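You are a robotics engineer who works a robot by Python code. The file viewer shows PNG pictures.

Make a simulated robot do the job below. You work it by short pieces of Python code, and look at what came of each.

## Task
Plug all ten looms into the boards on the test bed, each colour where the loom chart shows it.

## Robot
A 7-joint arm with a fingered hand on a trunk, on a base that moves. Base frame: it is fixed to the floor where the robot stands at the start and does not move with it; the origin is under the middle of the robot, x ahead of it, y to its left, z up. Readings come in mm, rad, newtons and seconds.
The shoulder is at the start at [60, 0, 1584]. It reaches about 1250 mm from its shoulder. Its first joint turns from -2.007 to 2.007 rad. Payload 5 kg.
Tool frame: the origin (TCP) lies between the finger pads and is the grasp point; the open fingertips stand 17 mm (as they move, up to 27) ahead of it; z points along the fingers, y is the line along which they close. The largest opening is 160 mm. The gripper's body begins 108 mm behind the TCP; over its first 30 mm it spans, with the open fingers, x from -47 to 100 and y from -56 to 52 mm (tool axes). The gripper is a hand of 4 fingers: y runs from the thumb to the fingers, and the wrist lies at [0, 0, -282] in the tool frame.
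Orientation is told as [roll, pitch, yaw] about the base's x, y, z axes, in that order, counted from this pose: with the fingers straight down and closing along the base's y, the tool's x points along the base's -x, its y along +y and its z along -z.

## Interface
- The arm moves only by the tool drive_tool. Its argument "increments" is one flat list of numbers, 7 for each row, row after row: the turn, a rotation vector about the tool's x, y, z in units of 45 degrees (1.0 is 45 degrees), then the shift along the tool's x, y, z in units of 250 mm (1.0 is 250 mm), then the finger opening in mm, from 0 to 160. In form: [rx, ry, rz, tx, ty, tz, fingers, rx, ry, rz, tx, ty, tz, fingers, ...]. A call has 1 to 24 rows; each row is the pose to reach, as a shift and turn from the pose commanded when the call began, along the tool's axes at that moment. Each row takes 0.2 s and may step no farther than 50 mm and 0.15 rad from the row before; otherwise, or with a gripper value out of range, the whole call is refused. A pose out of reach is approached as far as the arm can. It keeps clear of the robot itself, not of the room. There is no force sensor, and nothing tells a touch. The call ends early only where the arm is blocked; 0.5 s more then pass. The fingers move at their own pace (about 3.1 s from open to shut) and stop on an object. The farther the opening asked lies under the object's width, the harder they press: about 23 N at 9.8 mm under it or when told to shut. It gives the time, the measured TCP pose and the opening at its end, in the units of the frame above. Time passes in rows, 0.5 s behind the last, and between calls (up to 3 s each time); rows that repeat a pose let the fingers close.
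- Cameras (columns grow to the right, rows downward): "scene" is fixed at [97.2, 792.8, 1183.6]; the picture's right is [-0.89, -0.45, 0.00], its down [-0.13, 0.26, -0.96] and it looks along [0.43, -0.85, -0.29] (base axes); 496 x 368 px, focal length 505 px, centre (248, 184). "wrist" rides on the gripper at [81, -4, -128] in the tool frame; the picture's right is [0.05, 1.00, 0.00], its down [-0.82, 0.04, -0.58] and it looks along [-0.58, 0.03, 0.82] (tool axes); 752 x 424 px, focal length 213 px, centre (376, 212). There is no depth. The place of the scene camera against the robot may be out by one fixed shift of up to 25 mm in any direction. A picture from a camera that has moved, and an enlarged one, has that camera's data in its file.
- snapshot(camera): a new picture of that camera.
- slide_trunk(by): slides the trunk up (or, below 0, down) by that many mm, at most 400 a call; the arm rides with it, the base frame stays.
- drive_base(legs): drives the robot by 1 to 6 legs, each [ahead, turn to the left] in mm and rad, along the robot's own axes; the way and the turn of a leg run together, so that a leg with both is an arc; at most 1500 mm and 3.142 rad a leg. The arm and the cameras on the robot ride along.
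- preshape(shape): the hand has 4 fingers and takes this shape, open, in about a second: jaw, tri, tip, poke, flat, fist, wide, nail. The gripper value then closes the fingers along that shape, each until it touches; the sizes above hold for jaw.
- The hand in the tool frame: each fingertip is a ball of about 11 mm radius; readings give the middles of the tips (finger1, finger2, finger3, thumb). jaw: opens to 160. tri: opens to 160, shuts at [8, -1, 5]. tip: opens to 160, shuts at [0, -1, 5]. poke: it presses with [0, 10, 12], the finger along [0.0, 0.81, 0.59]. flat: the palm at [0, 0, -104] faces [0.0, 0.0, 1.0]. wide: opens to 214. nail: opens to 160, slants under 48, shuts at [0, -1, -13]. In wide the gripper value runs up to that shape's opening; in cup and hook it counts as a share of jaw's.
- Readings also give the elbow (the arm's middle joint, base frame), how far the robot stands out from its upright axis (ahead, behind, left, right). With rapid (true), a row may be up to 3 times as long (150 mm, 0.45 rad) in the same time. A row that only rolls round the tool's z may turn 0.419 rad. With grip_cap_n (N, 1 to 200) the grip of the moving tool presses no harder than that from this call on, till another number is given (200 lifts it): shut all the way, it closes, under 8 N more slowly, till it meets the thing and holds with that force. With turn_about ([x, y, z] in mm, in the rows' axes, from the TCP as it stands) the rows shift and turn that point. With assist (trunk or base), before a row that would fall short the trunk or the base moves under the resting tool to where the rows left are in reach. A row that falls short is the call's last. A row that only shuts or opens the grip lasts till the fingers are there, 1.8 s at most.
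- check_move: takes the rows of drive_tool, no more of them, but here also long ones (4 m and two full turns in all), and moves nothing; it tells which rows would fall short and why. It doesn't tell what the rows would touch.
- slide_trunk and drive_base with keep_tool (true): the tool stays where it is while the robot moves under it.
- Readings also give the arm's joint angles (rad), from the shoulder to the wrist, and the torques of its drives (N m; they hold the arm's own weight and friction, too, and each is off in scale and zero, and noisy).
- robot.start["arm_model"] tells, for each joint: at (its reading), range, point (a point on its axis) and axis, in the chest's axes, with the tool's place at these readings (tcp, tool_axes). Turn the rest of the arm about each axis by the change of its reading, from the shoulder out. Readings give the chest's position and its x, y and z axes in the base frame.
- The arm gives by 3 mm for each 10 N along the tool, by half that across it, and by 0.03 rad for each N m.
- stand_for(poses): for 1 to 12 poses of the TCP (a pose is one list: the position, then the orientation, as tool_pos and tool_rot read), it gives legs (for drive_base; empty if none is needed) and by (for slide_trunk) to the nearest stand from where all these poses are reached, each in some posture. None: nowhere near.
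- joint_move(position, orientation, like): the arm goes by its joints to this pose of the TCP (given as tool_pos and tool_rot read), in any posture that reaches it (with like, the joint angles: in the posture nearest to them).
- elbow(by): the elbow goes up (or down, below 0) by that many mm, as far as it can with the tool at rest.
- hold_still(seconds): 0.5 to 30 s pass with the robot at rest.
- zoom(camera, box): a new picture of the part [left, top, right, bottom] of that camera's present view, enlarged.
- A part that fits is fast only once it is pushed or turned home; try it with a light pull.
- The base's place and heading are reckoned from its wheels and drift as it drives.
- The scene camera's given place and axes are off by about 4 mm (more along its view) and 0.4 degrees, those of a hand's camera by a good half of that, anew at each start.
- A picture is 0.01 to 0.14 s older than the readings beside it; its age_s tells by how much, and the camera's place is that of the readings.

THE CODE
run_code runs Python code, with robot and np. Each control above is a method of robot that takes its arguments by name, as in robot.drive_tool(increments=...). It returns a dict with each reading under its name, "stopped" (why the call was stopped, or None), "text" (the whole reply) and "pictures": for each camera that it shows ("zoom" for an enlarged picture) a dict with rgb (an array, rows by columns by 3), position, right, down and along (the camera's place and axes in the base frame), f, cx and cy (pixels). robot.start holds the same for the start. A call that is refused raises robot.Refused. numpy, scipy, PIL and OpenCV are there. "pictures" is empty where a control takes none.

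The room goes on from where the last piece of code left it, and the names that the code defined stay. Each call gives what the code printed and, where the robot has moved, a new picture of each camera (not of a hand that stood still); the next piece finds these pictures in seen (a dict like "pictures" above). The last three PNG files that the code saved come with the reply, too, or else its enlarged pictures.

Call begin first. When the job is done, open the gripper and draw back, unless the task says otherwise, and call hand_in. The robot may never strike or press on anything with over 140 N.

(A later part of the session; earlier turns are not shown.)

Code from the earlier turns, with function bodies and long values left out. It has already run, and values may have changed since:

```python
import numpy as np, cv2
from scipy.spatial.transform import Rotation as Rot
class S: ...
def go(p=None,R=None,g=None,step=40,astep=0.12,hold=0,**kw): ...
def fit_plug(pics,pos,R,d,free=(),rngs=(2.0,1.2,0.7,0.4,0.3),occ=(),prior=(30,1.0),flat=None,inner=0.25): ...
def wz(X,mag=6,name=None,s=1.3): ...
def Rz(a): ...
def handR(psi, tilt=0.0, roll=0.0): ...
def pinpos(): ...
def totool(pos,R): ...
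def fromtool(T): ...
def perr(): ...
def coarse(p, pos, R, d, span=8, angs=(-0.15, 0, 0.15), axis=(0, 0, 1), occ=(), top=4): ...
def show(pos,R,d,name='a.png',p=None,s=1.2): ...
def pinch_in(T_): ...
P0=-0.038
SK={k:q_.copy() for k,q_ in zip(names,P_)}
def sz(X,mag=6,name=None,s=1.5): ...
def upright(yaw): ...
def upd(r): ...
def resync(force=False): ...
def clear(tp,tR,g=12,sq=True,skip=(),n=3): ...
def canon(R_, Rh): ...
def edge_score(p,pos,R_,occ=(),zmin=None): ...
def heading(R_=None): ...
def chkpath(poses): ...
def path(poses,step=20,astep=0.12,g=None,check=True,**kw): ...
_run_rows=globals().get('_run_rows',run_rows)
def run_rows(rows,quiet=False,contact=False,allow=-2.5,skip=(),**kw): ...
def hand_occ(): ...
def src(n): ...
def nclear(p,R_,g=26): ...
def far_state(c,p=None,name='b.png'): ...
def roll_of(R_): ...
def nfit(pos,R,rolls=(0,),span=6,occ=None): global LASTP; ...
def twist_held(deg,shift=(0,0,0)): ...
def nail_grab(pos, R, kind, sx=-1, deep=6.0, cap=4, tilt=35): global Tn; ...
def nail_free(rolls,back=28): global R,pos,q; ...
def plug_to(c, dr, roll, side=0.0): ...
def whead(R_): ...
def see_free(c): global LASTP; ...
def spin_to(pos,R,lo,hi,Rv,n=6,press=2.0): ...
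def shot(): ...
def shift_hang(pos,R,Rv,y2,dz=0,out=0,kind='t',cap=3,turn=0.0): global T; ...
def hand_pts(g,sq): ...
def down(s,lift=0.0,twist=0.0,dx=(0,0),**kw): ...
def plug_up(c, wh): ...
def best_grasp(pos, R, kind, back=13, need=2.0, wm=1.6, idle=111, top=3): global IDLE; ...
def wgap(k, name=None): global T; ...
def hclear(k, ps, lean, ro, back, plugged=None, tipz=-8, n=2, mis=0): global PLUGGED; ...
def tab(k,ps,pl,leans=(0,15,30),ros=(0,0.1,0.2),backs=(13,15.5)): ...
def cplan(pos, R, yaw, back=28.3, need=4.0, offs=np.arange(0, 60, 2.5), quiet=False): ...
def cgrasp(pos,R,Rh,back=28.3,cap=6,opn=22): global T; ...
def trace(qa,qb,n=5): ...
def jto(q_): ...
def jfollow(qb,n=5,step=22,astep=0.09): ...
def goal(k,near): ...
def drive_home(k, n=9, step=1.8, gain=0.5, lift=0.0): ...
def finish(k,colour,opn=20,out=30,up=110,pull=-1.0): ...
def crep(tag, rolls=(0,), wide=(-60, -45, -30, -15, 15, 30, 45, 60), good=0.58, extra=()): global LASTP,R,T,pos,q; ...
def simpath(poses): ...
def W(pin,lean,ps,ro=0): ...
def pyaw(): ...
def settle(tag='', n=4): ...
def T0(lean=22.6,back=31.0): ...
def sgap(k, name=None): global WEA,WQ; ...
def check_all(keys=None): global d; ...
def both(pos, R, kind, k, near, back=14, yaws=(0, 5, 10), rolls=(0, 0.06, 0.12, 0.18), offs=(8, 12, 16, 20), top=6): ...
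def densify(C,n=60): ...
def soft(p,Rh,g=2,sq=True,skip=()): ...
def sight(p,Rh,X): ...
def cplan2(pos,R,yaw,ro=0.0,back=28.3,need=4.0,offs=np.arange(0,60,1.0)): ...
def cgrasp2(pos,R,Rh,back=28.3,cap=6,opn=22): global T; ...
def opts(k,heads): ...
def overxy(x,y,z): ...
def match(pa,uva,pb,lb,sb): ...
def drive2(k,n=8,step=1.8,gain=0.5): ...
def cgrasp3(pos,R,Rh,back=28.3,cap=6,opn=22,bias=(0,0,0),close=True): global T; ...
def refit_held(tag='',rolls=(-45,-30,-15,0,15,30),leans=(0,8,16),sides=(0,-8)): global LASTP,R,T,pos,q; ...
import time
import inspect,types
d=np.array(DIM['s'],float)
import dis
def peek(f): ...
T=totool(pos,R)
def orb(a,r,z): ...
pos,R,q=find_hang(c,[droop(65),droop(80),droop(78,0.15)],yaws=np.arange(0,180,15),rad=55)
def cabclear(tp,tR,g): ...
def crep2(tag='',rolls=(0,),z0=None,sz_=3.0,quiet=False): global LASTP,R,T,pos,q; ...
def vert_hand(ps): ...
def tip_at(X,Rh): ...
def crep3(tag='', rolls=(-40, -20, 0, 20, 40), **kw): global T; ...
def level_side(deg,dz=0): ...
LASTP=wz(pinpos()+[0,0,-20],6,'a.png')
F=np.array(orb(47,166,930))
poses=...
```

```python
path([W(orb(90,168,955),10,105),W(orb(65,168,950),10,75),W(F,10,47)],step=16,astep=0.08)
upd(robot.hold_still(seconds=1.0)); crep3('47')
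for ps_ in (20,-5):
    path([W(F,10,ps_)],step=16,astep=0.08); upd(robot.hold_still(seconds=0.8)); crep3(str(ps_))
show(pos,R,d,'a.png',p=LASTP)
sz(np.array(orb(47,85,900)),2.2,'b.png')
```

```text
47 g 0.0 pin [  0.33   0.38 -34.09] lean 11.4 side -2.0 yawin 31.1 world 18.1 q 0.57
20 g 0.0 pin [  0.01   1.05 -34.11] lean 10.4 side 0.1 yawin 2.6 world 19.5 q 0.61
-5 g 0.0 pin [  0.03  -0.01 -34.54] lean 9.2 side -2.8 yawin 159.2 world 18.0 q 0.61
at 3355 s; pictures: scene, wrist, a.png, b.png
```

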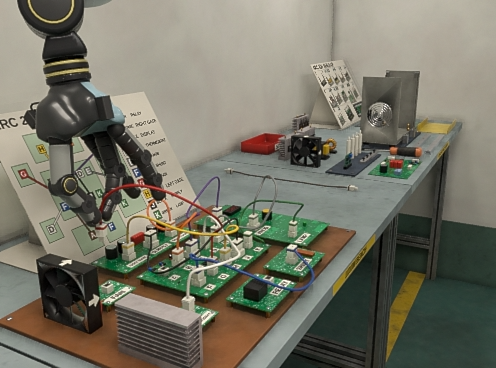

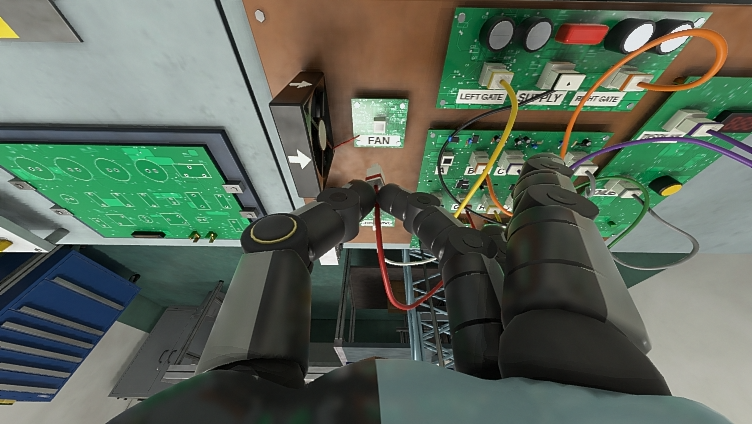

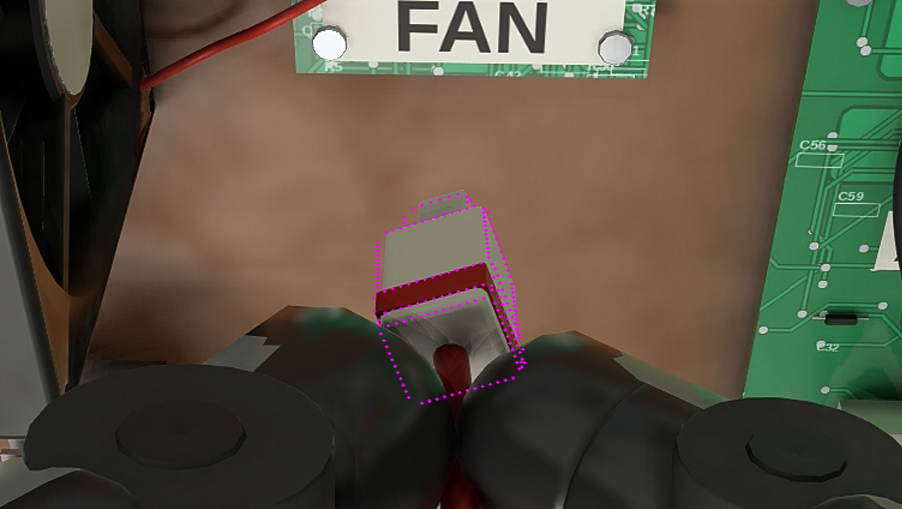

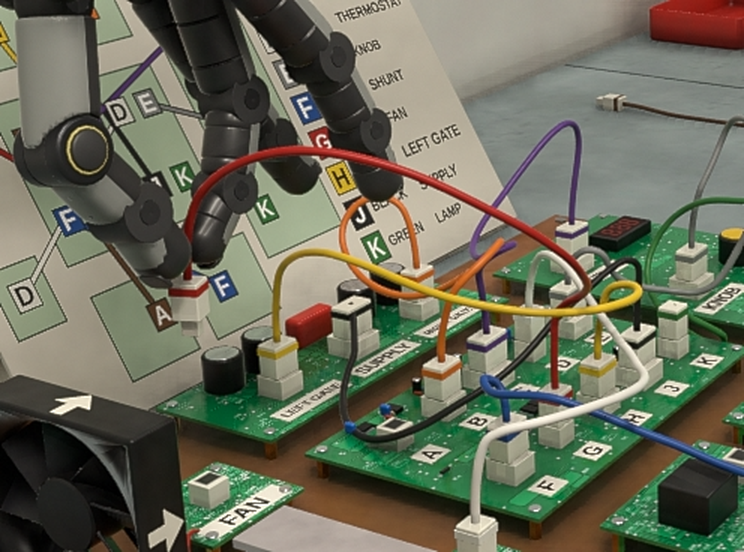

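```python
path([W(F,10,20)],step=16,astep=0.08); upd(robot.hold_still(seconds=0.5)); crep3('20')
path([W(F,10,45),W(F,10,60)],step=16,astep=0.08); upd(robot.hold_still(seconds=0.5)); crep3('60')
Rh=vert_hand(60)
for z in (25,0,-8):
    tp=tip_at(SK['FAN']+[0,0,z],Rh); print(z,clear(tp,Rh,g=2,skip=('FAN',)),soft(tp,Rh))
path([(tip_at(SK['FAN']+[0,0,25],Rh),Rh)],step=10,astep=0.05)
upd(robot.hold_still(seconds=1.0)); crep3('low')
show(pos,R,d,'a.png',p=LASTP)
sz(np.array(orb(47,95,880)),2.2,'b.png')
```

```text
20 g 0.0 pin [  0.04   0.82 -34.22] lean 10.4 side -0.4 yawin 3.3 world 18.9 q 0.63
60 g 0.0 pin [  0.67   0.43 -34.64] lean 11.6 side -1.8 yawin 43.8 world 18.4 q 0.59
25 [(30.1, 'th', 'fan'), (54.5, 'idle-30', 'LGATEplug'), (57.8, 'idle-30', 'cap1')] [(34, 'idle-30', 'yellow'), (76, 'idle-30', 'black'), (114, 'idle-30', 'orange')]
0 [(18.0, 'th', 'fan'), (33.7, 'idle-30', 'cap1'), (33.9, 'idle-30', 'LGATEplug')] [(28, 'idle-30', 'yellow'), (66, 'idle-30', 'black'), (107, 'idle-30', 'orange')]
-8 [(13.9, 'th', 'fan'), (26.2, 'idle-30', 'cap1'), (28.4, 'idle-30', 'LGATEplug')] [(28, 'idle-30', 'yellow'), (65, 'idle-30', 'black'), (106, 'idle-30', 'orange')]
low g 0.0 pin [  0.1    0.15 -33.36] lean 14.0 side -4.3 yawin 44.0 world 18.3 q 0.63
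at 3363 s; pictures: scene, wrist, a.png, b.png
```

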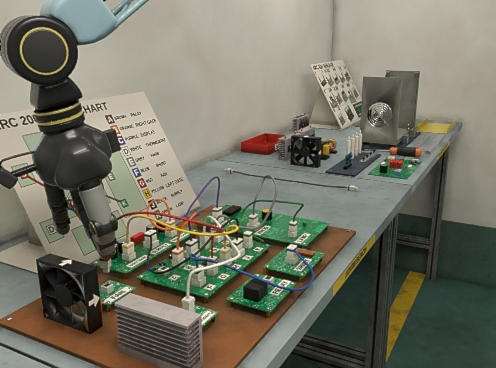

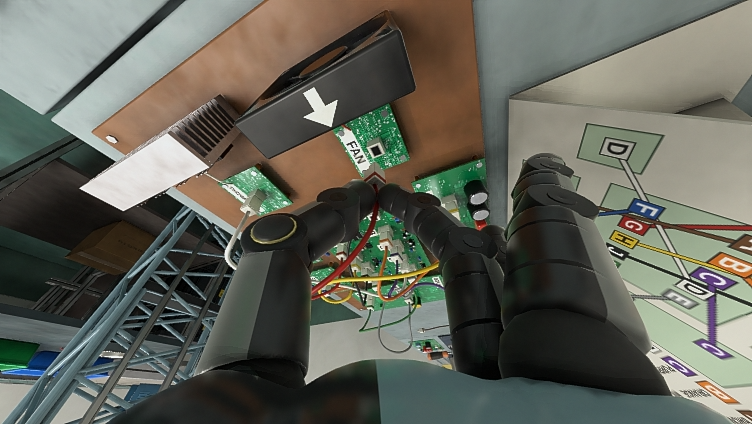

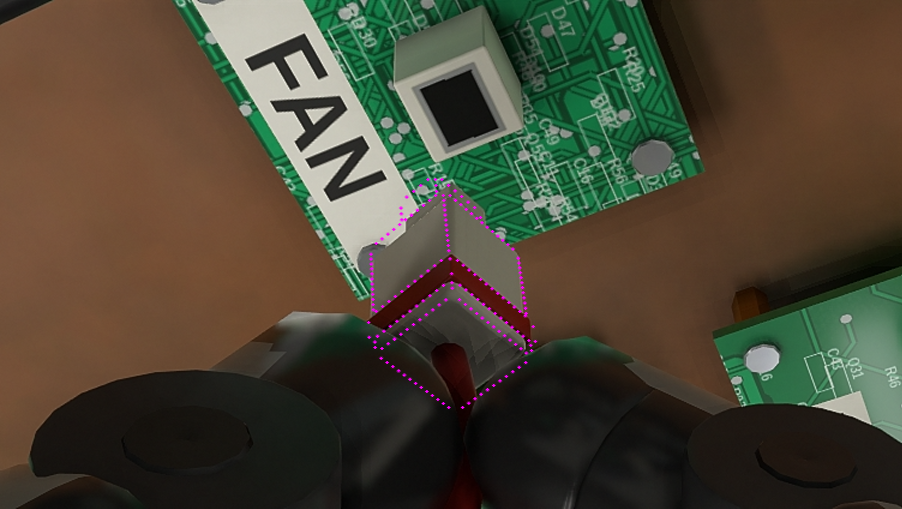

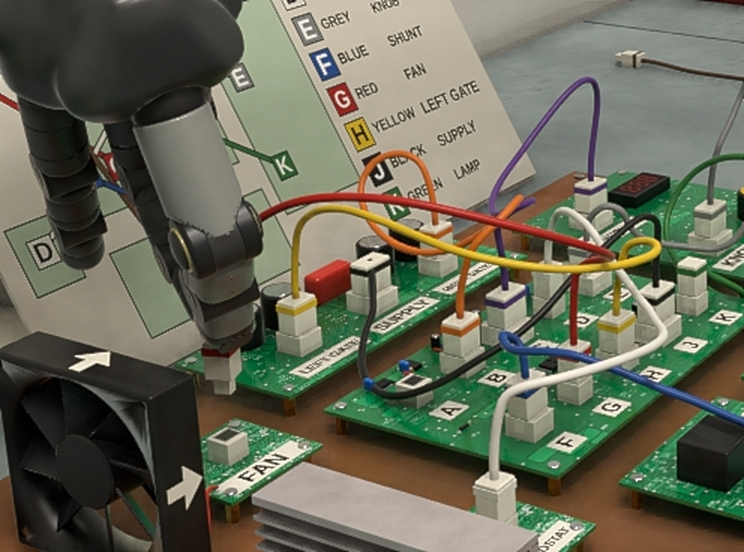

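```python
def crep4(tag='',rolls=(0,),lat=1.5):
    # as crep2 but with a loose hold on the pinch, for a kinked cable
    global T,pos,R,q,LASTP
    P0_,R0_=fromtool(T); pp=pinpos(); z0=pinch_in(T)[2]
    LASTP=wz(P0_,6); occ=hand_occ(); best=[]
    for ro in np.arange(-42,43,6): best.append((edge_score(LASTP,P0_,R0_@Rz(np.radians(ro)),occ),ro))
    best.sort(reverse=True)
    def pri(p_,R_):
        l=S.cR.T@(p_-19*R_[:,2]-pp); n=S.cR.T@R_[:,2]
        return np.array([(l[0]-14.5*n[0])/0.7,(l[1]-14.5*n[1])/3.0,(np.linalg.norm(l)-14.6)/1.0])
    res=[]
    for _,ro in best[:2]+[(0,0)]:
        for rg in ((0.7,0.5,0.3,0.3),(1.5,1,0.6,0.4,0.3),(2.2,1.5,1,0.6,0.4,0.3)):
            res.append(fit_plug([LASTP],P0_,R0_@Rz(np.radians(ro)),d,rngs=rg,occ=occ,flat=pri))
    pos,R,_,q=max(res,key=lambda r:r[3])
    if q>0.5: T=totool(pos,R)
    n=T[1][:,2]
    print(tag,'g',S.g,'pin',pinch_in(T),'top',S.cR.T@(pos-19*R[:,2]-pp),'lean %.1f side %.1f'%(np.degrees(np.arctan2(n[0],n[2])),np.degrees(np.arcsin(n[1]))),'world %.1f'%pyaw(),'q %.2f'%q)
crep4('low')
path([W(F,10,60),W(F,10,35)],step=14,astep=0.08); upd(robot.hold_still(seconds=0.5)); crep4('35')
for ps_ in (10,-15,-32,-45):
    path([W(F,10,ps_)],step=16,astep=0.07); upd(robot.hold_still(seconds=0.8)); crep4(str(ps_))
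show(pos,R,d,'a.png',p=LASTP)
sz(np.array(orb(47,85,900)),2.2,'b.png')
```

```text
low g 0.0 pin [  0.07   0.18 -33.33] top [ 3.51 -1.26 13.84] lean 13.9 side -4.3 world 18.3 q 0.62
35 g 0.0 pin [  0.48   2.98 -34.59] top [ 2.93 -2.14 15.46] lean 9.4 side 3.1 world 20.9 q 0.57
10 g 0.0 pin [ -0.47   1.8  -33.86] top [ 2.82 -1.91 14.58] lean 10.0 side -0.3 world 19.0 q 0.67
-15 g 0.0 pin [ -0.8    1.34 -33.53] top [ 2.48 -1.59 14.31] lean 10.0 side -0.1 world 19.3 q 0.62
-32 g 0.0 pin [ -1.06   1.35 -32.97] top [ 2.54 -1.16 13.8 ] lean 11.9 side 2.1 world 20.5 q 0.61
-45 g 0.0 pin [ -0.61   0.53 -32.14] top [ 3.16 -0.26 12.77] lean 14.8 side 2.3 world 21.1 q 0.63
at 3377 s; pictures: scene, wrist, a.png, b.png
```

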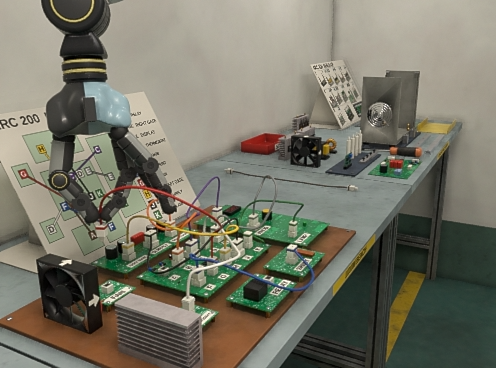

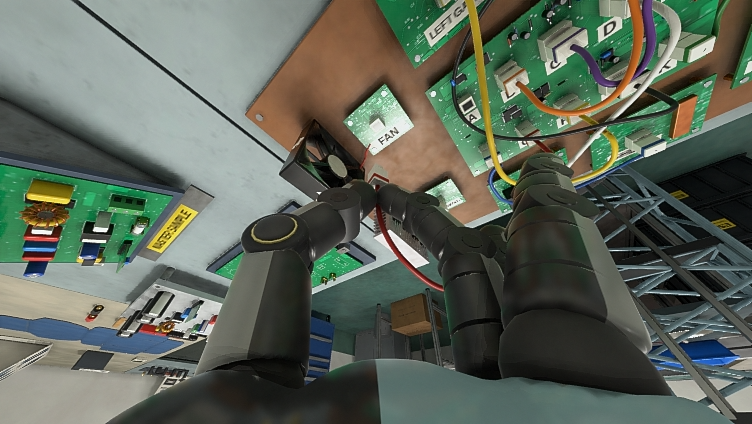

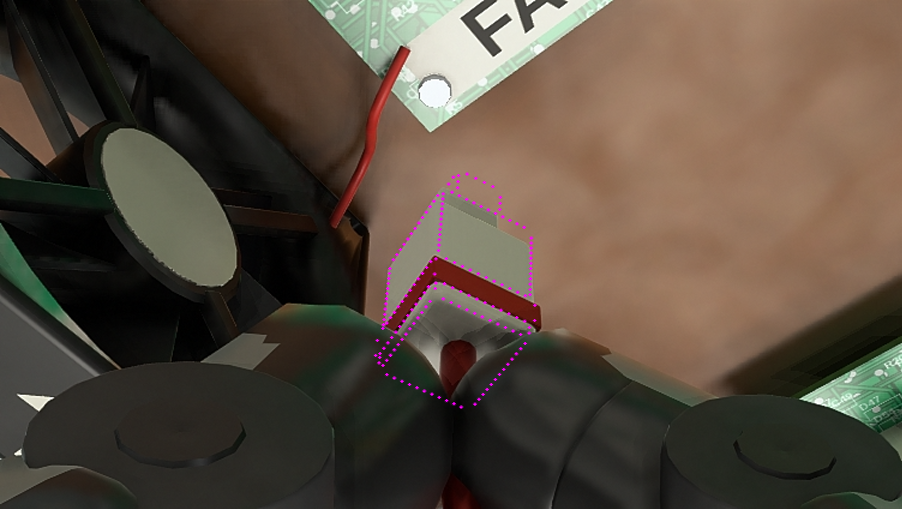

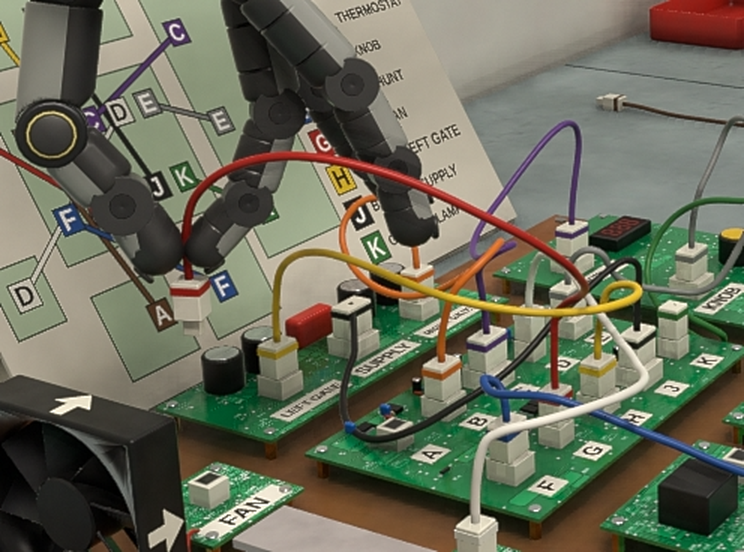

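```python
def crep5(tag='',name=None):
    # joint fit in wrist and scene pictures, the scene camera shifted by SOFF
    global T,pos,R,q,LASTP,LASTS,SOFF
    P0_,R0_=fromtool(T); pp=pinpos(); LASTP=wz(P0_,6); LASTS=sz(P0_-SOFF,6); occ=hand_occ()
    LASTS['position']=np.array(LASTS['position'])+SOFF; top=P0_-19*R0_[:,2]; st=[]
    for le in (-4,-2,0,2,4):
        for si in (-4,-2,0,2,4):
            Q=Rot.from_rotvec(np.radians(le)*S.cR[:,1]+np.radians(si)*S.cR[:,0]).as_matrix()
            for ro in np.arange(-24,25,6):
                R1=Q@R0_@Rz(np.radians(ro)); P1=top+19*R1[:,2]; st.append((edge_score(LASTP,P1,R1,occ),P1,R1))
    st.sort(key=lambda s:-s[0])
    pri=lambda p_,R_:np.array([(np.linalg.norm(p_-19*R_[:,2]-pp)-14.8)/1.0])
    res=[fit_plug([LASTP],P1,R1,d,rngs=rg,occ=occ,flat=pri) for _,P1,R1 in st[:5] for rg in ((0.7,0.5,0.3,0.3),(1.5,1,0.6,0.4,0.3))]
    pos,R,_,q=max(res,key=lambda r:r[3])
    if q>0.5: T=totool(pos,R)
    n=T[1][:,2]
    print(tag,'pin',pinch_in(T),'top',S.cR.T@(pos-19*R[:,2]-pp),'lean %.1f side %.1f'%(np.degrees(np.arctan2(n[0],n[2])),np.degrees(np.arcsin(n[1]))),'nose',R[:,2],'world %.1f'%pyaw(),'q %.2f'%q)
SOFF=np.zeros(3)
crep5('-45')
for ps_ in (-57,-68):
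    path([W(F,10,ps_)],step=16,astep=0.06); upd(robot.hold_still(seconds=0.8)); crep5(str(ps_))
show(pos,R,d,'a.png',p=LASTP); show(pos,R,d,'c.png',p=LASTS)
sz(np.array(orb(47,85,900)),2.2,'b.png')
```

```text
-45 pin [  0.08   1.62 -33.86] top [ 2.08 -0.25 14.8 ] lean 13.7 side 1.5 nose [ 0.03 -0.06 -1.  ] world 21.7 q 0.58
-57 pin [ -3.45 -12.26 -13.65] top [12.2  -0.24 -6.46] lean 5.1 side -0.5 nose [-0.04  0.08 -1.  ] world 20.7 q 0.58
-68 pin [ -1.16 -12.15 -14.57] top [11.74 -0.56 -5.52] lean 5.2 side 0.9 nose [-0.05  0.07 -1.  ] world 21.0 q 0.71
at 3381 s; pictures: scene, wrist, a.png, c.png, b.png
```

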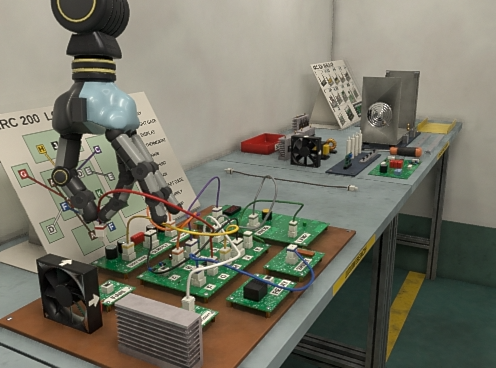

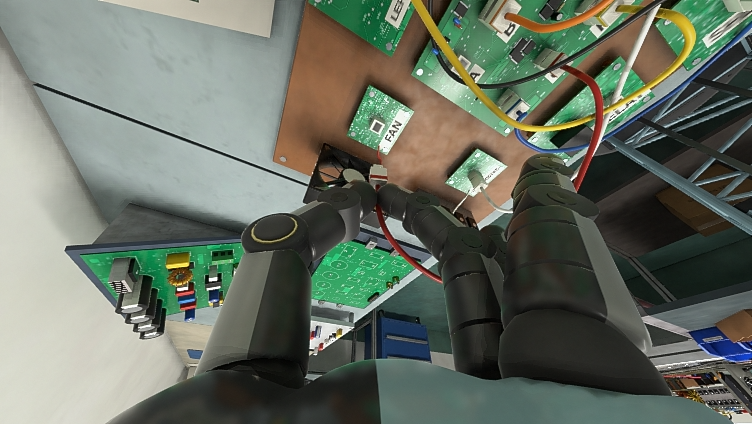

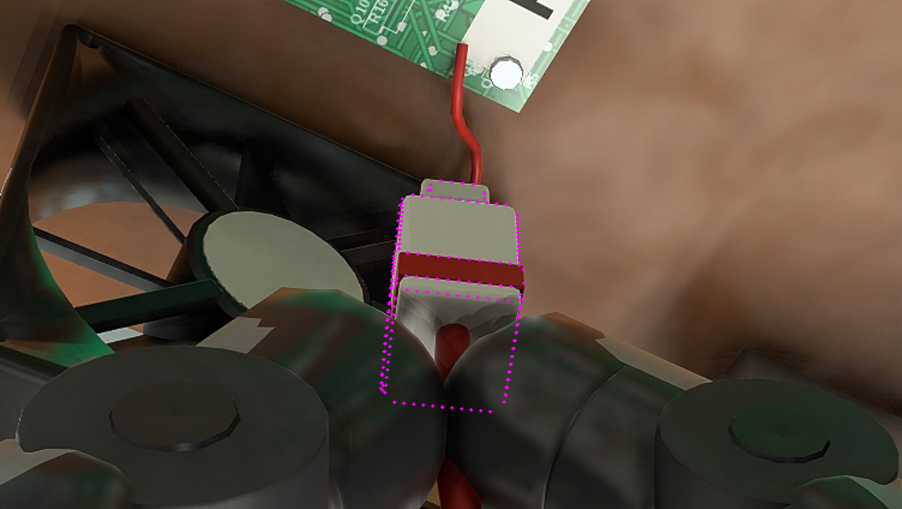

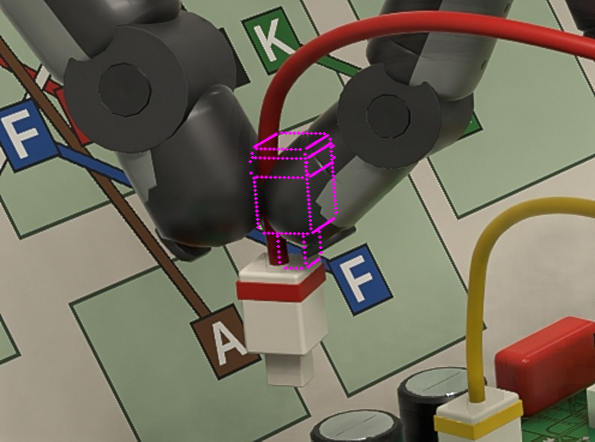

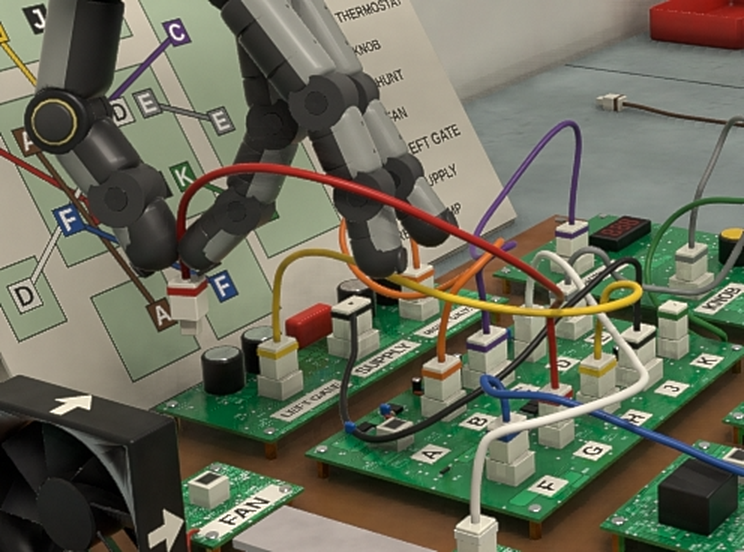

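```python
print(d)
pp=pinpos(); occ=hand_occ()
Pg=pp+np.array([0,0,-34.]); LASTP=wz(Pg,6); LASTS=sz(Pg,6)
def pri(p_,R_):
    l=S.cR.T@(p_-19*R_[:,2]-pp); return np.array([(l[2]-15)/1.5,l[1]/3.0])
out=[]
for yw in (-70,20):
    R0=upright(P0+np.radians(yw))
    st=coarse(LASTP,Pg,R0,d,span=5,angs=(-0.1,0,0.1),occ=occ,top=4)
    res=[fit_plug([LASTP],s[-2],s[-1],d,rngs=(1.5,1,0.6,0.4,0.3),occ=occ,flat=pri) for s in st] if len(st[0])==3 else [fit_plug([LASTP],s[0],s[1],d,rngs=(1.5,1,0.6,0.4,0.3),occ=occ,flat=pri) for s in st]
    r=max(res,key=lambda r:r[3]); out.append(r)
    print(yw,r[0],r[1][:,2],'yaw',(np.degrees(np.arctan2(-r[1][0,1],r[1][1,1])-P0)+90)%180-90,'q',r[3],'top',S.cR.T@(r[0]-19*r[1][:,2]-pp))
    rs=fit_plug([LASTS],r[0],r[1],d,rngs=(2.5,1.5,1,0.6,0.4),occ=occ); print('   scene q',rs[3],rs[0]-r[0],'yaw',(np.degrees(np.arctan2(-rs[1][0,1],rs[1][1,1])-P0)+90)%180-90)
show(out[0][0],out[0][1],d,'a.png',p=LASTP); show(out[1][0],out[1][1],d,'b.png',p=LASTP)
```

```text
[12.9 11.6 18.   8.   5.8  8.   2.   6.   0.2]
-70 [595.06 288.03 896.36] [ 0.  0. -1.] yaw -70.32740142918693 q 0.9263439316498606 top [ 2.62  0.56 14.41]
   scene q 0.3253819072333566 [ 13.41 -12.57  -7.59] yaw -74.40701553414497
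20 [595.4  289.1  895.96] [ 0.03  0.01 -1.  ] yaw 19.224435692133795 q 0.6332233197159237 top [ 1.77  0.45 14.97]
   scene q 0.1820458774620999 [-47.46  49.11  23.69] yaw 25.364133459873955
at 3381 s; pictures: a.png, b.png
```

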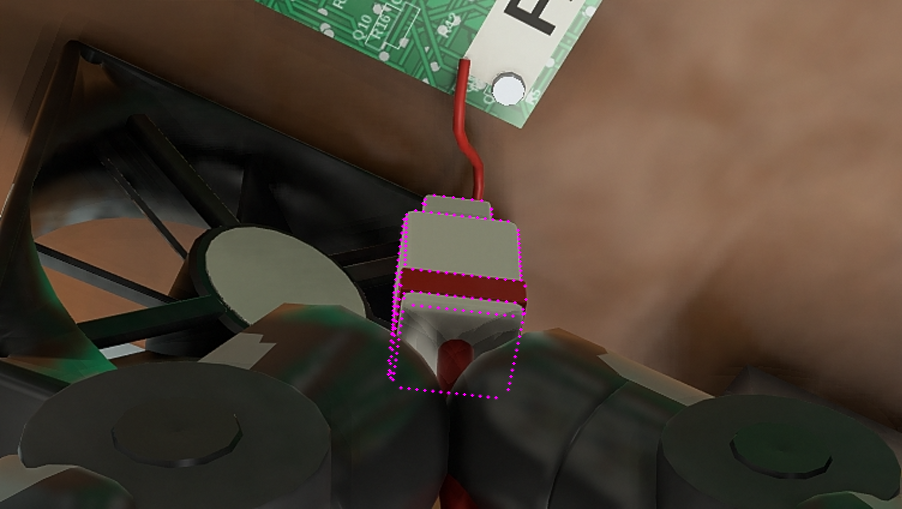

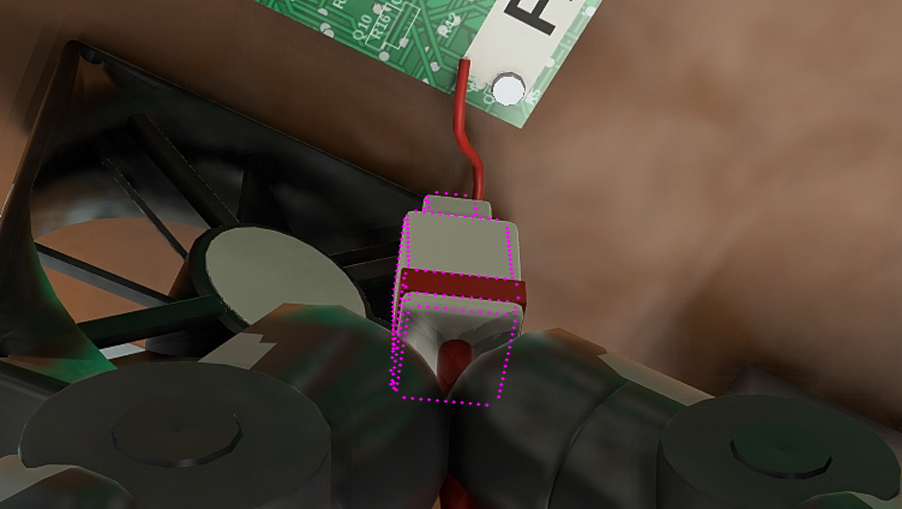

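```python
pos,R=out[0][0],canon(out[0][1],S.cR); T=totool(pos,R)
def crep6(tag='',yaws=None,quiet=False):
    # plug swivelling in a cable pinch: search every yaw, keep the top of the plug near its place under the fingertips
    global T,pos,R,q,LASTP
    P0_,R0_=fromtool(T); pp=pinpos(); LASTP=wz(P0_,6); occ=hand_occ(); top=P0_-19*R0_[:,2]; l0=S.cR.T@(top-pp); st=[]
    for le,si in ((0,0),(3,0),(-3,0),(0,3),(0,-3)):
        Q=Rot.from_rotvec(np.radians(le)*S.cR[:,1]+np.radians(si)*S.cR[:,0]).as_matrix()
        for dy in (0,-1,1,-2,2):
            for ro in (np.arange(-90,90,6) if yaws is None else yaws):
                R1=Q@R0_@Rz(np.radians(ro)); P1=top+19*R1[:,2]+dy*S.cR[:,1]; st.append((edge_score(LASTP,P1,R1,occ),ro,P1,R1))
    st.sort(key=lambda s:-s[0])
    def pri(p_,R_):
        l=S.cR.T@(p_-19*R_[:,2]-pp); return np.array([(l[2]-14.6)/1.2,l[1]/3.0])
    res=[]
    for _,ro,P1,R1 in st[:3]:
        for ex in ((0,90) if yaws is None else (0,)):
            res.append(fit_plug([LASTP],P1,R1@Rz(np.radians(ex)),d,rngs=(1.5,1,0.6,0.4,0.3),occ=occ,flat=pri))
    pos,R,_,q=max(res,key=lambda r:r[3])
    if q>0.5: T=totool(pos,R)
    n=T[1][:,2]
    if not quiet: print(tag,'top',S.cR.T@(pos-19*R[:,2]-pp),'lean %.1f side %.1f'%(np.degrees(np.arctan2(n[0],n[2])),np.degrees(np.arcsin(n[1]))),'nose',R[:,2],'world %.1f'%pyaw(),'q %.2f'%q,'idle',S.r['fingertips'][0][1],S.r['fingertips'][2][1])
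t0=time.time()
path([W(F,10,-30),W(F,10,10),W(F,10,50),W(F,10,80)],step=16,astep=0.08)
go(g=0,hold=4,grip_cap_n=2,quiet=True); crep6('80'); print(time.time()-t0)
for ps_ in (100,120):
    path([W(F,10,ps_)],step=16,astep=0.06); upd(robot.hold_still(seconds=0.8)); crep6(str(ps_))
show(pos,R,d,'a.png',p=LASTP)
sz(np.array(orb(47,85,900)),2.2,'b.png')
```

```text
OFF COURSE [-1.07  0.52 -2.52] [0.04 0.04 0.31] time: 3386.6
tool_pos: [589.3, 294.0, 933.9]
tool_rot: [-0.004, -0.181, -2.49]
grip_width: 0.0
shape: tip
fingertips: [[29.8, 103.5, 1.8], [0.0, 9.1, 8.5], [-29.3, 94.5, 3.7], [0.6, -12.6, 5.6]]
joint angles: [-0.291, 1.213, 0.251, 1.222, -0.354, 0.93, 1.541]
joint torques: [-0.1, -51.0, 5.25, -8.58
Traceback (most recent call last):
  File "code624", line 23, in <module>
    path([W(F,10,-30),W(F,10,10),W(F,10,50),W(F,10,80)],step=16,astep=0.08)
    ~~~~^^^^^^^^^^^^^^^^^^^^^^^^^^^^^^^^^^^^^^^^^^^^^^^^^^^^^^^^^^^^^^^^^^^
RuntimeError: off course
at 3387 s; pictures: scene, wrist
```

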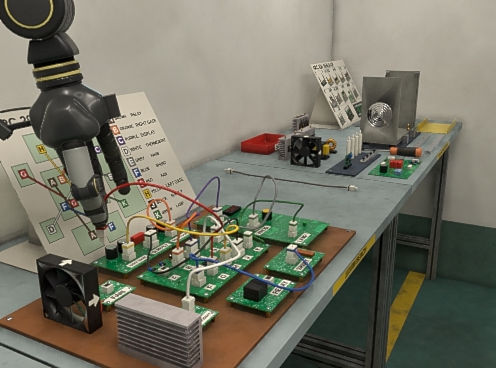

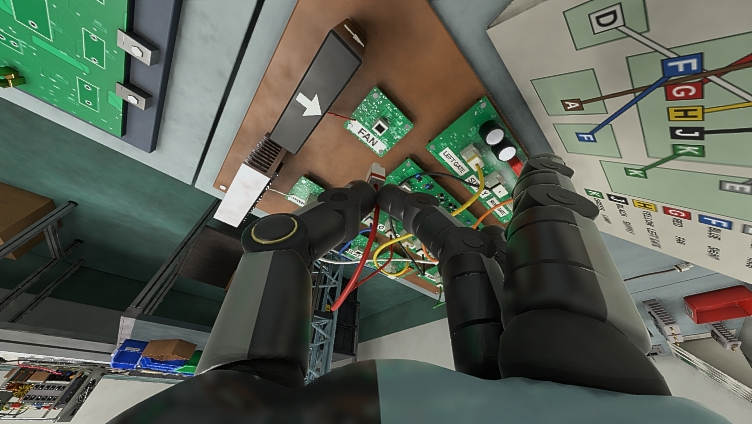

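```python
print(S.r['stopped'],S.cp,S.r['tool_pos'],np.degrees(heading())); print(src('resync')); print(src('perr'))
upd(robot.hold_still(seconds=0.6)); print(perr())
```

```text
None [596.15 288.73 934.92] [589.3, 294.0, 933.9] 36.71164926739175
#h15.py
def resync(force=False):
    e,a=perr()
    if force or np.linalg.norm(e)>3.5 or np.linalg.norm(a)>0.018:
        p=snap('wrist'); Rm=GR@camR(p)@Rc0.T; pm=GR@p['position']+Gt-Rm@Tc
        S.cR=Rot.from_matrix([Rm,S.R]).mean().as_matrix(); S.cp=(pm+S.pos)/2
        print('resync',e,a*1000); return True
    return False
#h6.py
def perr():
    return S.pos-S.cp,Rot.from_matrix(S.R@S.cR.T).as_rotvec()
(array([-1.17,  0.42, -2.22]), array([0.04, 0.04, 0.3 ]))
at 3388 s; pictures: scene, wrist
```

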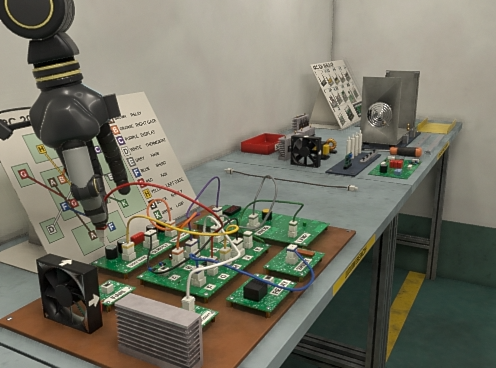

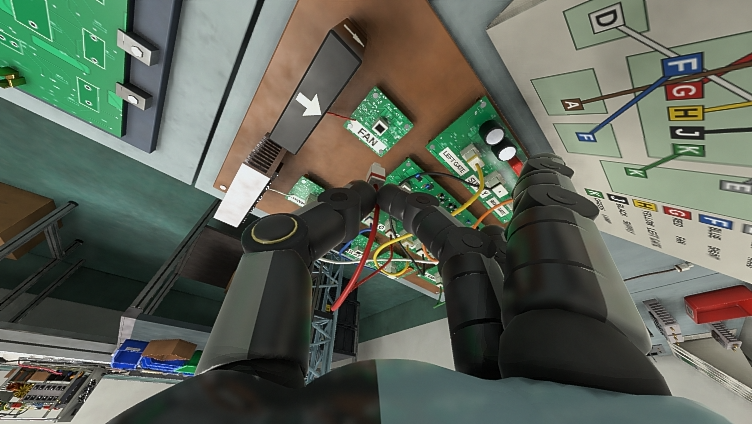

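```python
print(np.degrees(heading(S.cR)),np.degrees(heading(S.R)))
print(S.r['text'][:1500])
print(src('run_rows')); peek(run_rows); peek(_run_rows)
```

```text
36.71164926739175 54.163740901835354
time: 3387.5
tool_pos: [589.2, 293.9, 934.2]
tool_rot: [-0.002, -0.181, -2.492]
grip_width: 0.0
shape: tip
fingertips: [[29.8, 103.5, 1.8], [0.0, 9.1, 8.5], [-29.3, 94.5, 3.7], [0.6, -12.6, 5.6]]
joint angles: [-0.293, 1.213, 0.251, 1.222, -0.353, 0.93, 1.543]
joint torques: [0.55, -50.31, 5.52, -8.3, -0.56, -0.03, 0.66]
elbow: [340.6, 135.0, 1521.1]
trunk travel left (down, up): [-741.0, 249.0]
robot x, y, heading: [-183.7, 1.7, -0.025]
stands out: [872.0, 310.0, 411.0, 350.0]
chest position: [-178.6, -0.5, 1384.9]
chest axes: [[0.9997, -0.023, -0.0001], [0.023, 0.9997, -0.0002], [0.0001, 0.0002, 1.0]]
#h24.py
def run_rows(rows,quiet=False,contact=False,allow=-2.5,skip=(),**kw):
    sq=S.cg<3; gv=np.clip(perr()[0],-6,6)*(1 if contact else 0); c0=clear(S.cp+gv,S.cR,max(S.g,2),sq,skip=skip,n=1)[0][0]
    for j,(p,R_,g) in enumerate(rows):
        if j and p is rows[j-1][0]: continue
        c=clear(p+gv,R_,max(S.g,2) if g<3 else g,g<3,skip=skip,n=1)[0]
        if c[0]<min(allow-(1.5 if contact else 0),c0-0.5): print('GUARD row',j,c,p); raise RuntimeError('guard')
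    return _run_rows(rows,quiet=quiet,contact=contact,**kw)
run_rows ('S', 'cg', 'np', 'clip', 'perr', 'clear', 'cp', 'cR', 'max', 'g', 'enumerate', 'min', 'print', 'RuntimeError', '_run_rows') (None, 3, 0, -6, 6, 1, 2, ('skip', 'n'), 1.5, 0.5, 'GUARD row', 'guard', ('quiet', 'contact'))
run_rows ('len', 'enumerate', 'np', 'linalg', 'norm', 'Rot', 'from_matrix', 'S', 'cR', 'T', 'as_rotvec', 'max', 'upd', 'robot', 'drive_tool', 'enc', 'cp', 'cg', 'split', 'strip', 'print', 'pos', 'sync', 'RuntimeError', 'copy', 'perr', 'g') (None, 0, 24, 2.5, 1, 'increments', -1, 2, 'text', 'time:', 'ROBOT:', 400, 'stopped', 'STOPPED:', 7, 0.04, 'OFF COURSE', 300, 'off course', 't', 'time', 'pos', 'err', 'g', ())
at 3388 s; pictures: none, as the robot has not moved
```

```python
print(src('rpy2R'))
def gl(code,acc):
    for ins in dis.get_instructions(code):
        if ins.opname=='LOAD_GLOBAL': acc.add(ins.argval)
    for c_ in code.co_consts:
        if isinstance(c_,types.CodeType): gl(c_,acc)
use={}
for n,f in list(globals().items()):
    if isinstance(f,types.FunctionType) and f.__globals__ is globals():
        acc=set(); gl(f.__code__,acc)
        for a_ in acc:
            if a_ in globals() and not callable(globals()[a_]) and not isinstance(globals()[a_],types.ModuleType): use.setdefault(a_,[]).append(n)
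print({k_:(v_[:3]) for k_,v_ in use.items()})
```

```text
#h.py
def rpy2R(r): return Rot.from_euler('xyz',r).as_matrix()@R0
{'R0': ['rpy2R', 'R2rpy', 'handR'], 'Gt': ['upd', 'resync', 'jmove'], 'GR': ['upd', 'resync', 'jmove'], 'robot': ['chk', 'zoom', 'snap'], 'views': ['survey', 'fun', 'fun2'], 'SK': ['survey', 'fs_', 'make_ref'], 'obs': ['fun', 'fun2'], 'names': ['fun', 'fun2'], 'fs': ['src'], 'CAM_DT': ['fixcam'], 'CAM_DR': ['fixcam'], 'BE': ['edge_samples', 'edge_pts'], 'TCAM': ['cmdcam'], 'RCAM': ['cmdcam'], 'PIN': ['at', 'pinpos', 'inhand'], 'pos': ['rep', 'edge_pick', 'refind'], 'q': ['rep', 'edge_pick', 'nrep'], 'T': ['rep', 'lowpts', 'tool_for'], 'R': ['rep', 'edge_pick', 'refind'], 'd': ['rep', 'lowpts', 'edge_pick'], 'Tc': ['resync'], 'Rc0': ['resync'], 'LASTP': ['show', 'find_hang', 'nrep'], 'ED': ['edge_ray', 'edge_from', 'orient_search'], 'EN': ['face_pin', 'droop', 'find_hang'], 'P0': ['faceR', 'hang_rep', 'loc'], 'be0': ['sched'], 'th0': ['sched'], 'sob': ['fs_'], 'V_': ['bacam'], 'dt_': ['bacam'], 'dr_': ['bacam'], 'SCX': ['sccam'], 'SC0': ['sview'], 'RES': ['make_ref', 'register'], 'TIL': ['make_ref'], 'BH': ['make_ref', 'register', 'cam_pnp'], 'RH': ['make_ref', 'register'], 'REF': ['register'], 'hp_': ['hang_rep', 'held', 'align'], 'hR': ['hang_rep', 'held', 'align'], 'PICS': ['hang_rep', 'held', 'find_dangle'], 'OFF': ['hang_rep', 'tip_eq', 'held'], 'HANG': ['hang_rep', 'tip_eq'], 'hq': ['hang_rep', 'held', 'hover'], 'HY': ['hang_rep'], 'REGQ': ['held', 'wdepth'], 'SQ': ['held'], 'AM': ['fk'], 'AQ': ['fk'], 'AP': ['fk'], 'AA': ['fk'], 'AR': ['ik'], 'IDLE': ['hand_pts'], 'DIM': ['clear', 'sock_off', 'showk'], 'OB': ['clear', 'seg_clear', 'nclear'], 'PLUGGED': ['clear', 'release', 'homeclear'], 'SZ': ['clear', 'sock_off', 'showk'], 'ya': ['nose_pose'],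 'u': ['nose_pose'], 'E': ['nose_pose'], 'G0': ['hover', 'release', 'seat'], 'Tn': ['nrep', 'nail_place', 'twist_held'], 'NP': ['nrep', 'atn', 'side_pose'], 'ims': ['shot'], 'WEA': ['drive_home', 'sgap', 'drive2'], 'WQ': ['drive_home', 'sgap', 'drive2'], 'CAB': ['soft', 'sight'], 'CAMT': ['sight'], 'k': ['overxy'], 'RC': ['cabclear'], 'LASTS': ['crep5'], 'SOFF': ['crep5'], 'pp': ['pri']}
at 3388 s; pictures: none, as the robot has not moved
```

```python
R0=np.diag([-1.,1,-1])
upd(robot.hold_still(seconds=0.5)); print(perr(),np.degrees(heading(handR(np.radians(80),0,0))))
t0=time.time()
path([W(F,10,55),W(F,10,80)],step=16,astep=0.08)
go(g=0,hold=4,grip_cap_n=2,quiet=True); crep6('80'); print(time.time()-t0)
for ps_ in (100,120):
    path([W(F,10,ps_)],step=16,astep=0.06); upd(robot.hold_still(seconds=0.8)); crep6(str(ps_))
show(pos,R,d,'a.png',p=LASTP)
sz(np.array(orb(47,85,900)),2.2,'b.png')
```

```text
(array([-1.17,  0.42, -2.22]), array([-0.,  0., -0.])) 80.0
80 top [ 3.77 -1.49 14.82] lean 10.1 side 1.1 nose [ 0.02 -0.   -1.  ] world -70.3 q 0.95 idle 116.1 112.4
12.205685377120972
100 top [ 5.17 -1.15 13.24] lean 9.3 side 0.1 nose [ 0.   -0.01 -1.  ] world -69.9 q 0.97 idle 115.1 114.5
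120 top [ 4.63 -1.07 14.76] lean 9.6 side 0.3 nose [ 0.01 -0.   -1.  ] world -70.4 q 0.92 idle 115.1 114.5
at 3397 s; pictures: scene, wrist, a.png, b.png
```

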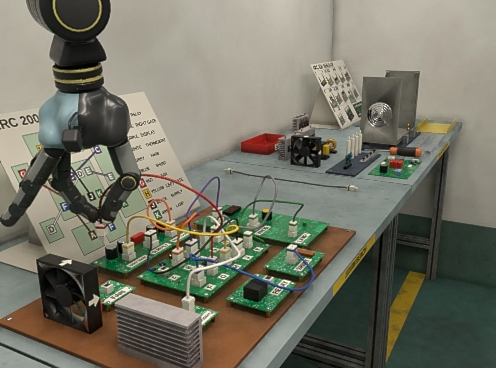

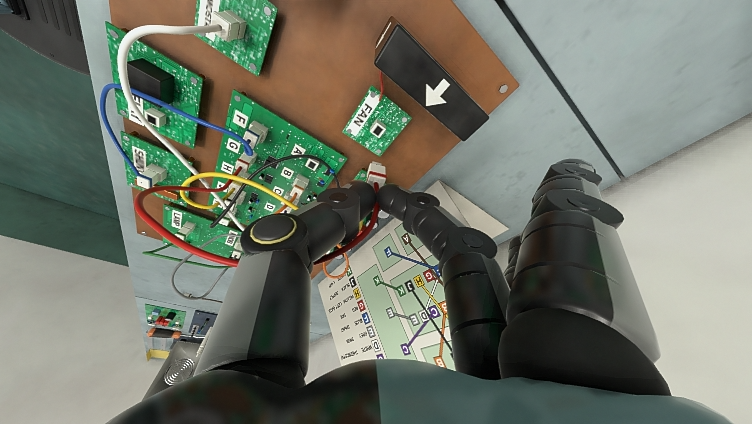

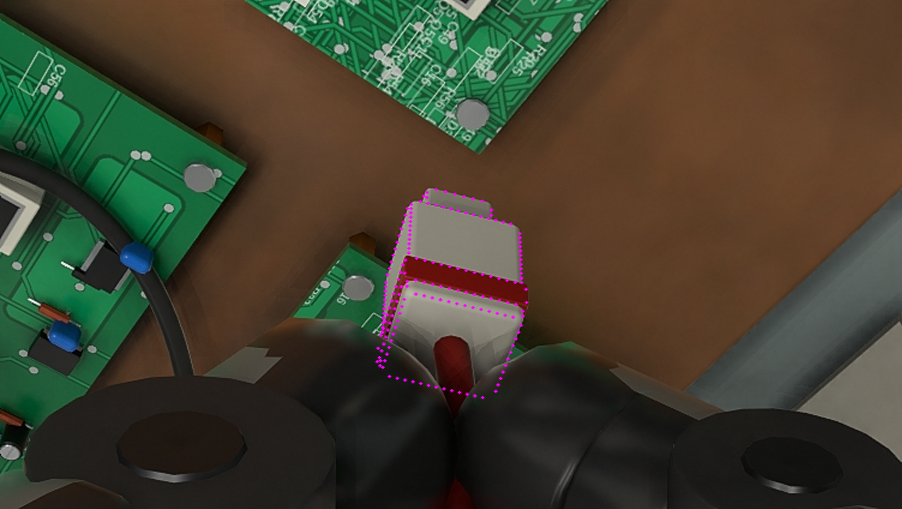

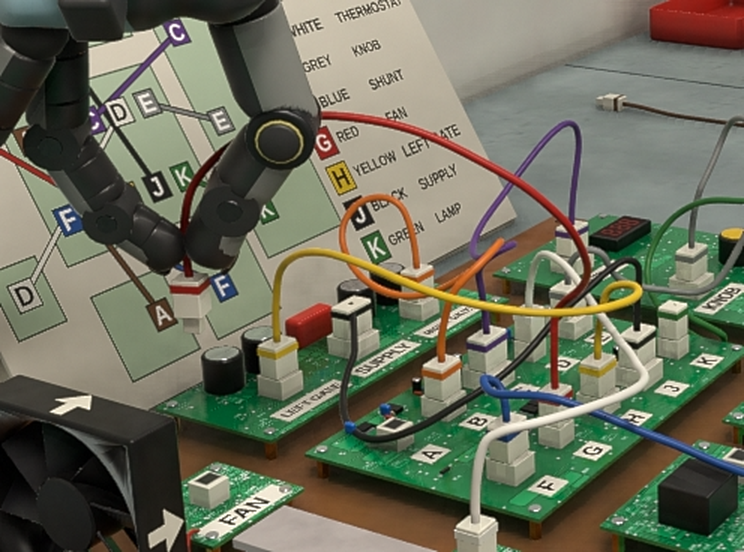

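```python
path([W(F,10,90),W(F,10,60)],step=16,astep=0.08); upd(robot.hold_still(seconds=0.5)); crep6('60')
def plumb():
    # expected pose if the plug hangs plumb, keeping its world yaw
    global T
    pp=pinpos(); yw=np.radians(YW)+P0; R1=upright(yw); top=pp+S.cR@np.array([3.0,-1,14.5]); T=totool(top+19*R1[:,2],R1)
YW=pyaw(); Tk=T
for le in (18,):
    path([W(F,le,60)],step=16,astep=0.04); upd(robot.hold_still(seconds=1.0))
    plumb(); crep6('lean %d plumb'%le,yaws=(-6,0,6)); a_=(pos,R,q)
    T=Tk; crep6('lean %d rigid'%le,yaws=(-6,0,6))
sz(pinpos()+[0,0,-15],6,'b.png')
show(a_[0],a_[1],d,'a.png',p=LASTP)
```

```text
60 top [ 3.92 -1.68 13.75] lean 9.8 side 0.7 nose [ 0.01 -0.01 -1.  ] world -69.8 q 0.89 idle 115.1 114.5
lean 18 plumb top [ 3.72 -1.68 13.81] lean 17.7 side 0.4 nose [ 0.   -0.01 -1.  ] world -69.4 q 0.92 idle 115.1 114.5
lean 18 rigid top [ 3.72 -1.68 13.8 ] lean 17.7 side 0.4 nose [ 0.   -0.01 -1.  ] world -69.4 q 0.91 idle 115.1 114.5
at 3403 s; pictures: scene, wrist, b.png, a.png
```

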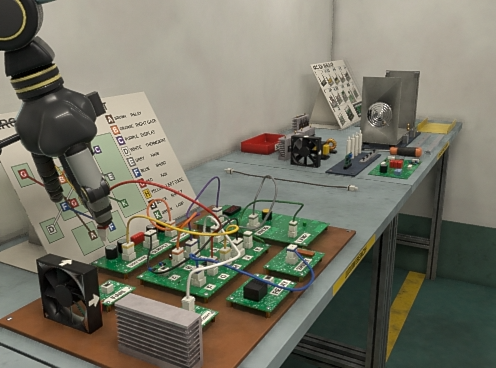

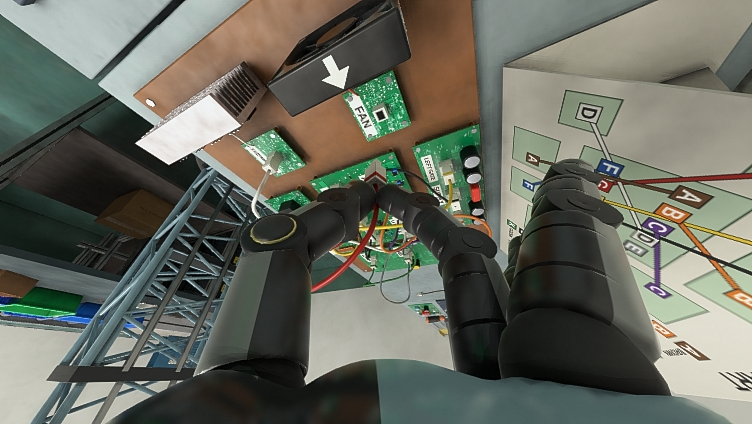

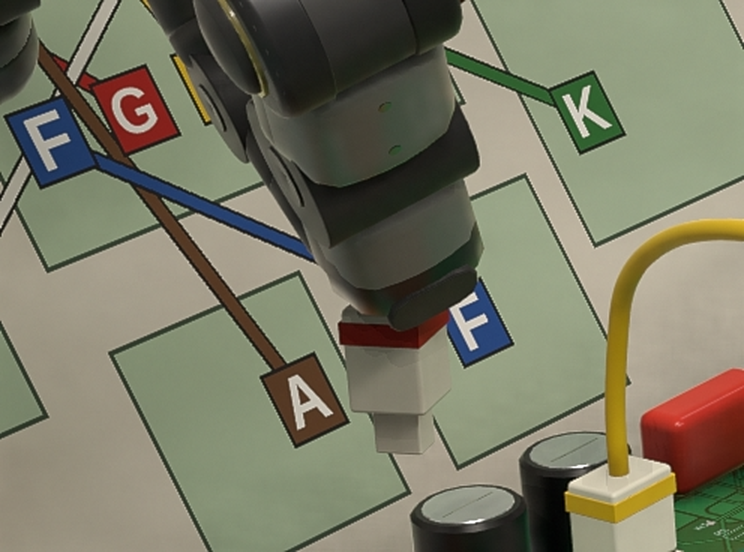

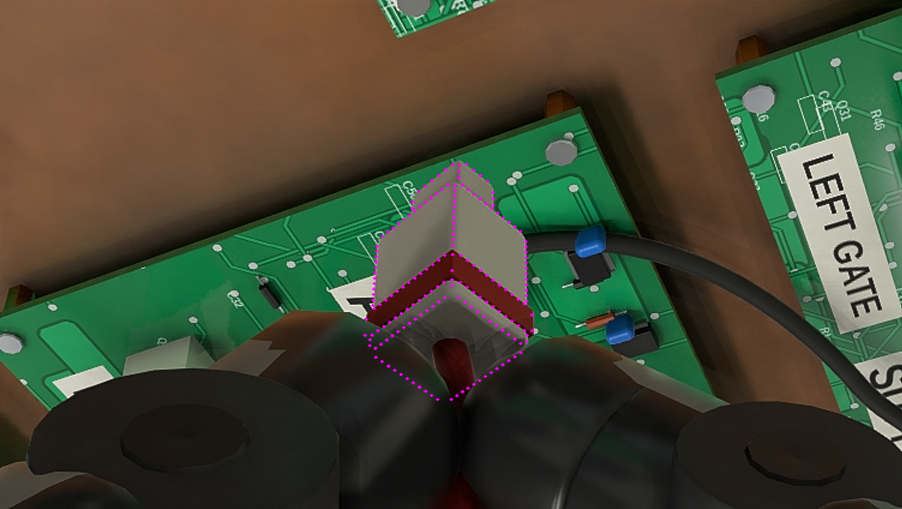

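```python
F2=F+[0,0,10]
poses=[W(F2,10,20),W(F2,8,20,15),W(F2,8,20,30)]
print(chkpath(poses+[W(F2,8,55,30),W(F2,8,90,30)])[:200])
for p_,R_ in poses+[W(F2,8,55,30),W(F2,8,90,30)]: print(clear(p_,R_,g=2,n=1),R_[:,2])
path(poses[:1],step=16,astep=0.08)
path(poses[1:],step=16,astep=0.04); upd(robot.hold_still(seconds=1.0))
plumb(); crep6('rolled',yaws=(-18,-12,-6,0,6,12,18))
show(pos,R,d,'a.png',p=LASTP); sz(pinpos()+[0,0,-15],6,'b.png')
```

```text
would fall short: row 2, 3, 4, 5 (row 2: the arm would meet the robot's body; short by 4.0 mm and 1.012 rad; no clear posture reaches the last pose from here; it does with the base 300.0 mm ahead and 
[(58.5, 'thnail', 'fan')] [-0.16 -0.06 -0.98]
[(-87.8, 'wrist', 'beam')] [ 0.09 -0.65  0.75]
[(9.9, 'wrist', 'chart')] [-0.47  0.87 -0.15]
[(-106.4, 'wrist', 'chart')] [-0.88  0.45 -0.15]
[(-7.6, 'wrist', 'chart')] [-0.98 -0.14 -0.15]
would fall short: row 1, 2 (row 1: the arm would meet the robot's body; short by 4.0 mm and 1.03 rad; another posture of the arm reaches the last pose; with assist the robot looks for a place from which the rows are in reach)
fingertips at the last pose, as now bent (base frame): [[626.0, 282.0, 827.0], [588.0, 295.0, 930.0], [574.0, 252.0, 829.0], [588.0, 296.0, 952.0]]
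Traceback (most recent call last):
  File "code630", line 6, in <module>
    path(poses[1:],step=16,astep=0.04); upd(robot.hold_still(seconds=1.0))
    ~~~~^^^^^^^^^^^^^^^^^^^^^^^^^^^^^^
RuntimeError: not in reach
at 3406 s; pictures: scene, wrist
```

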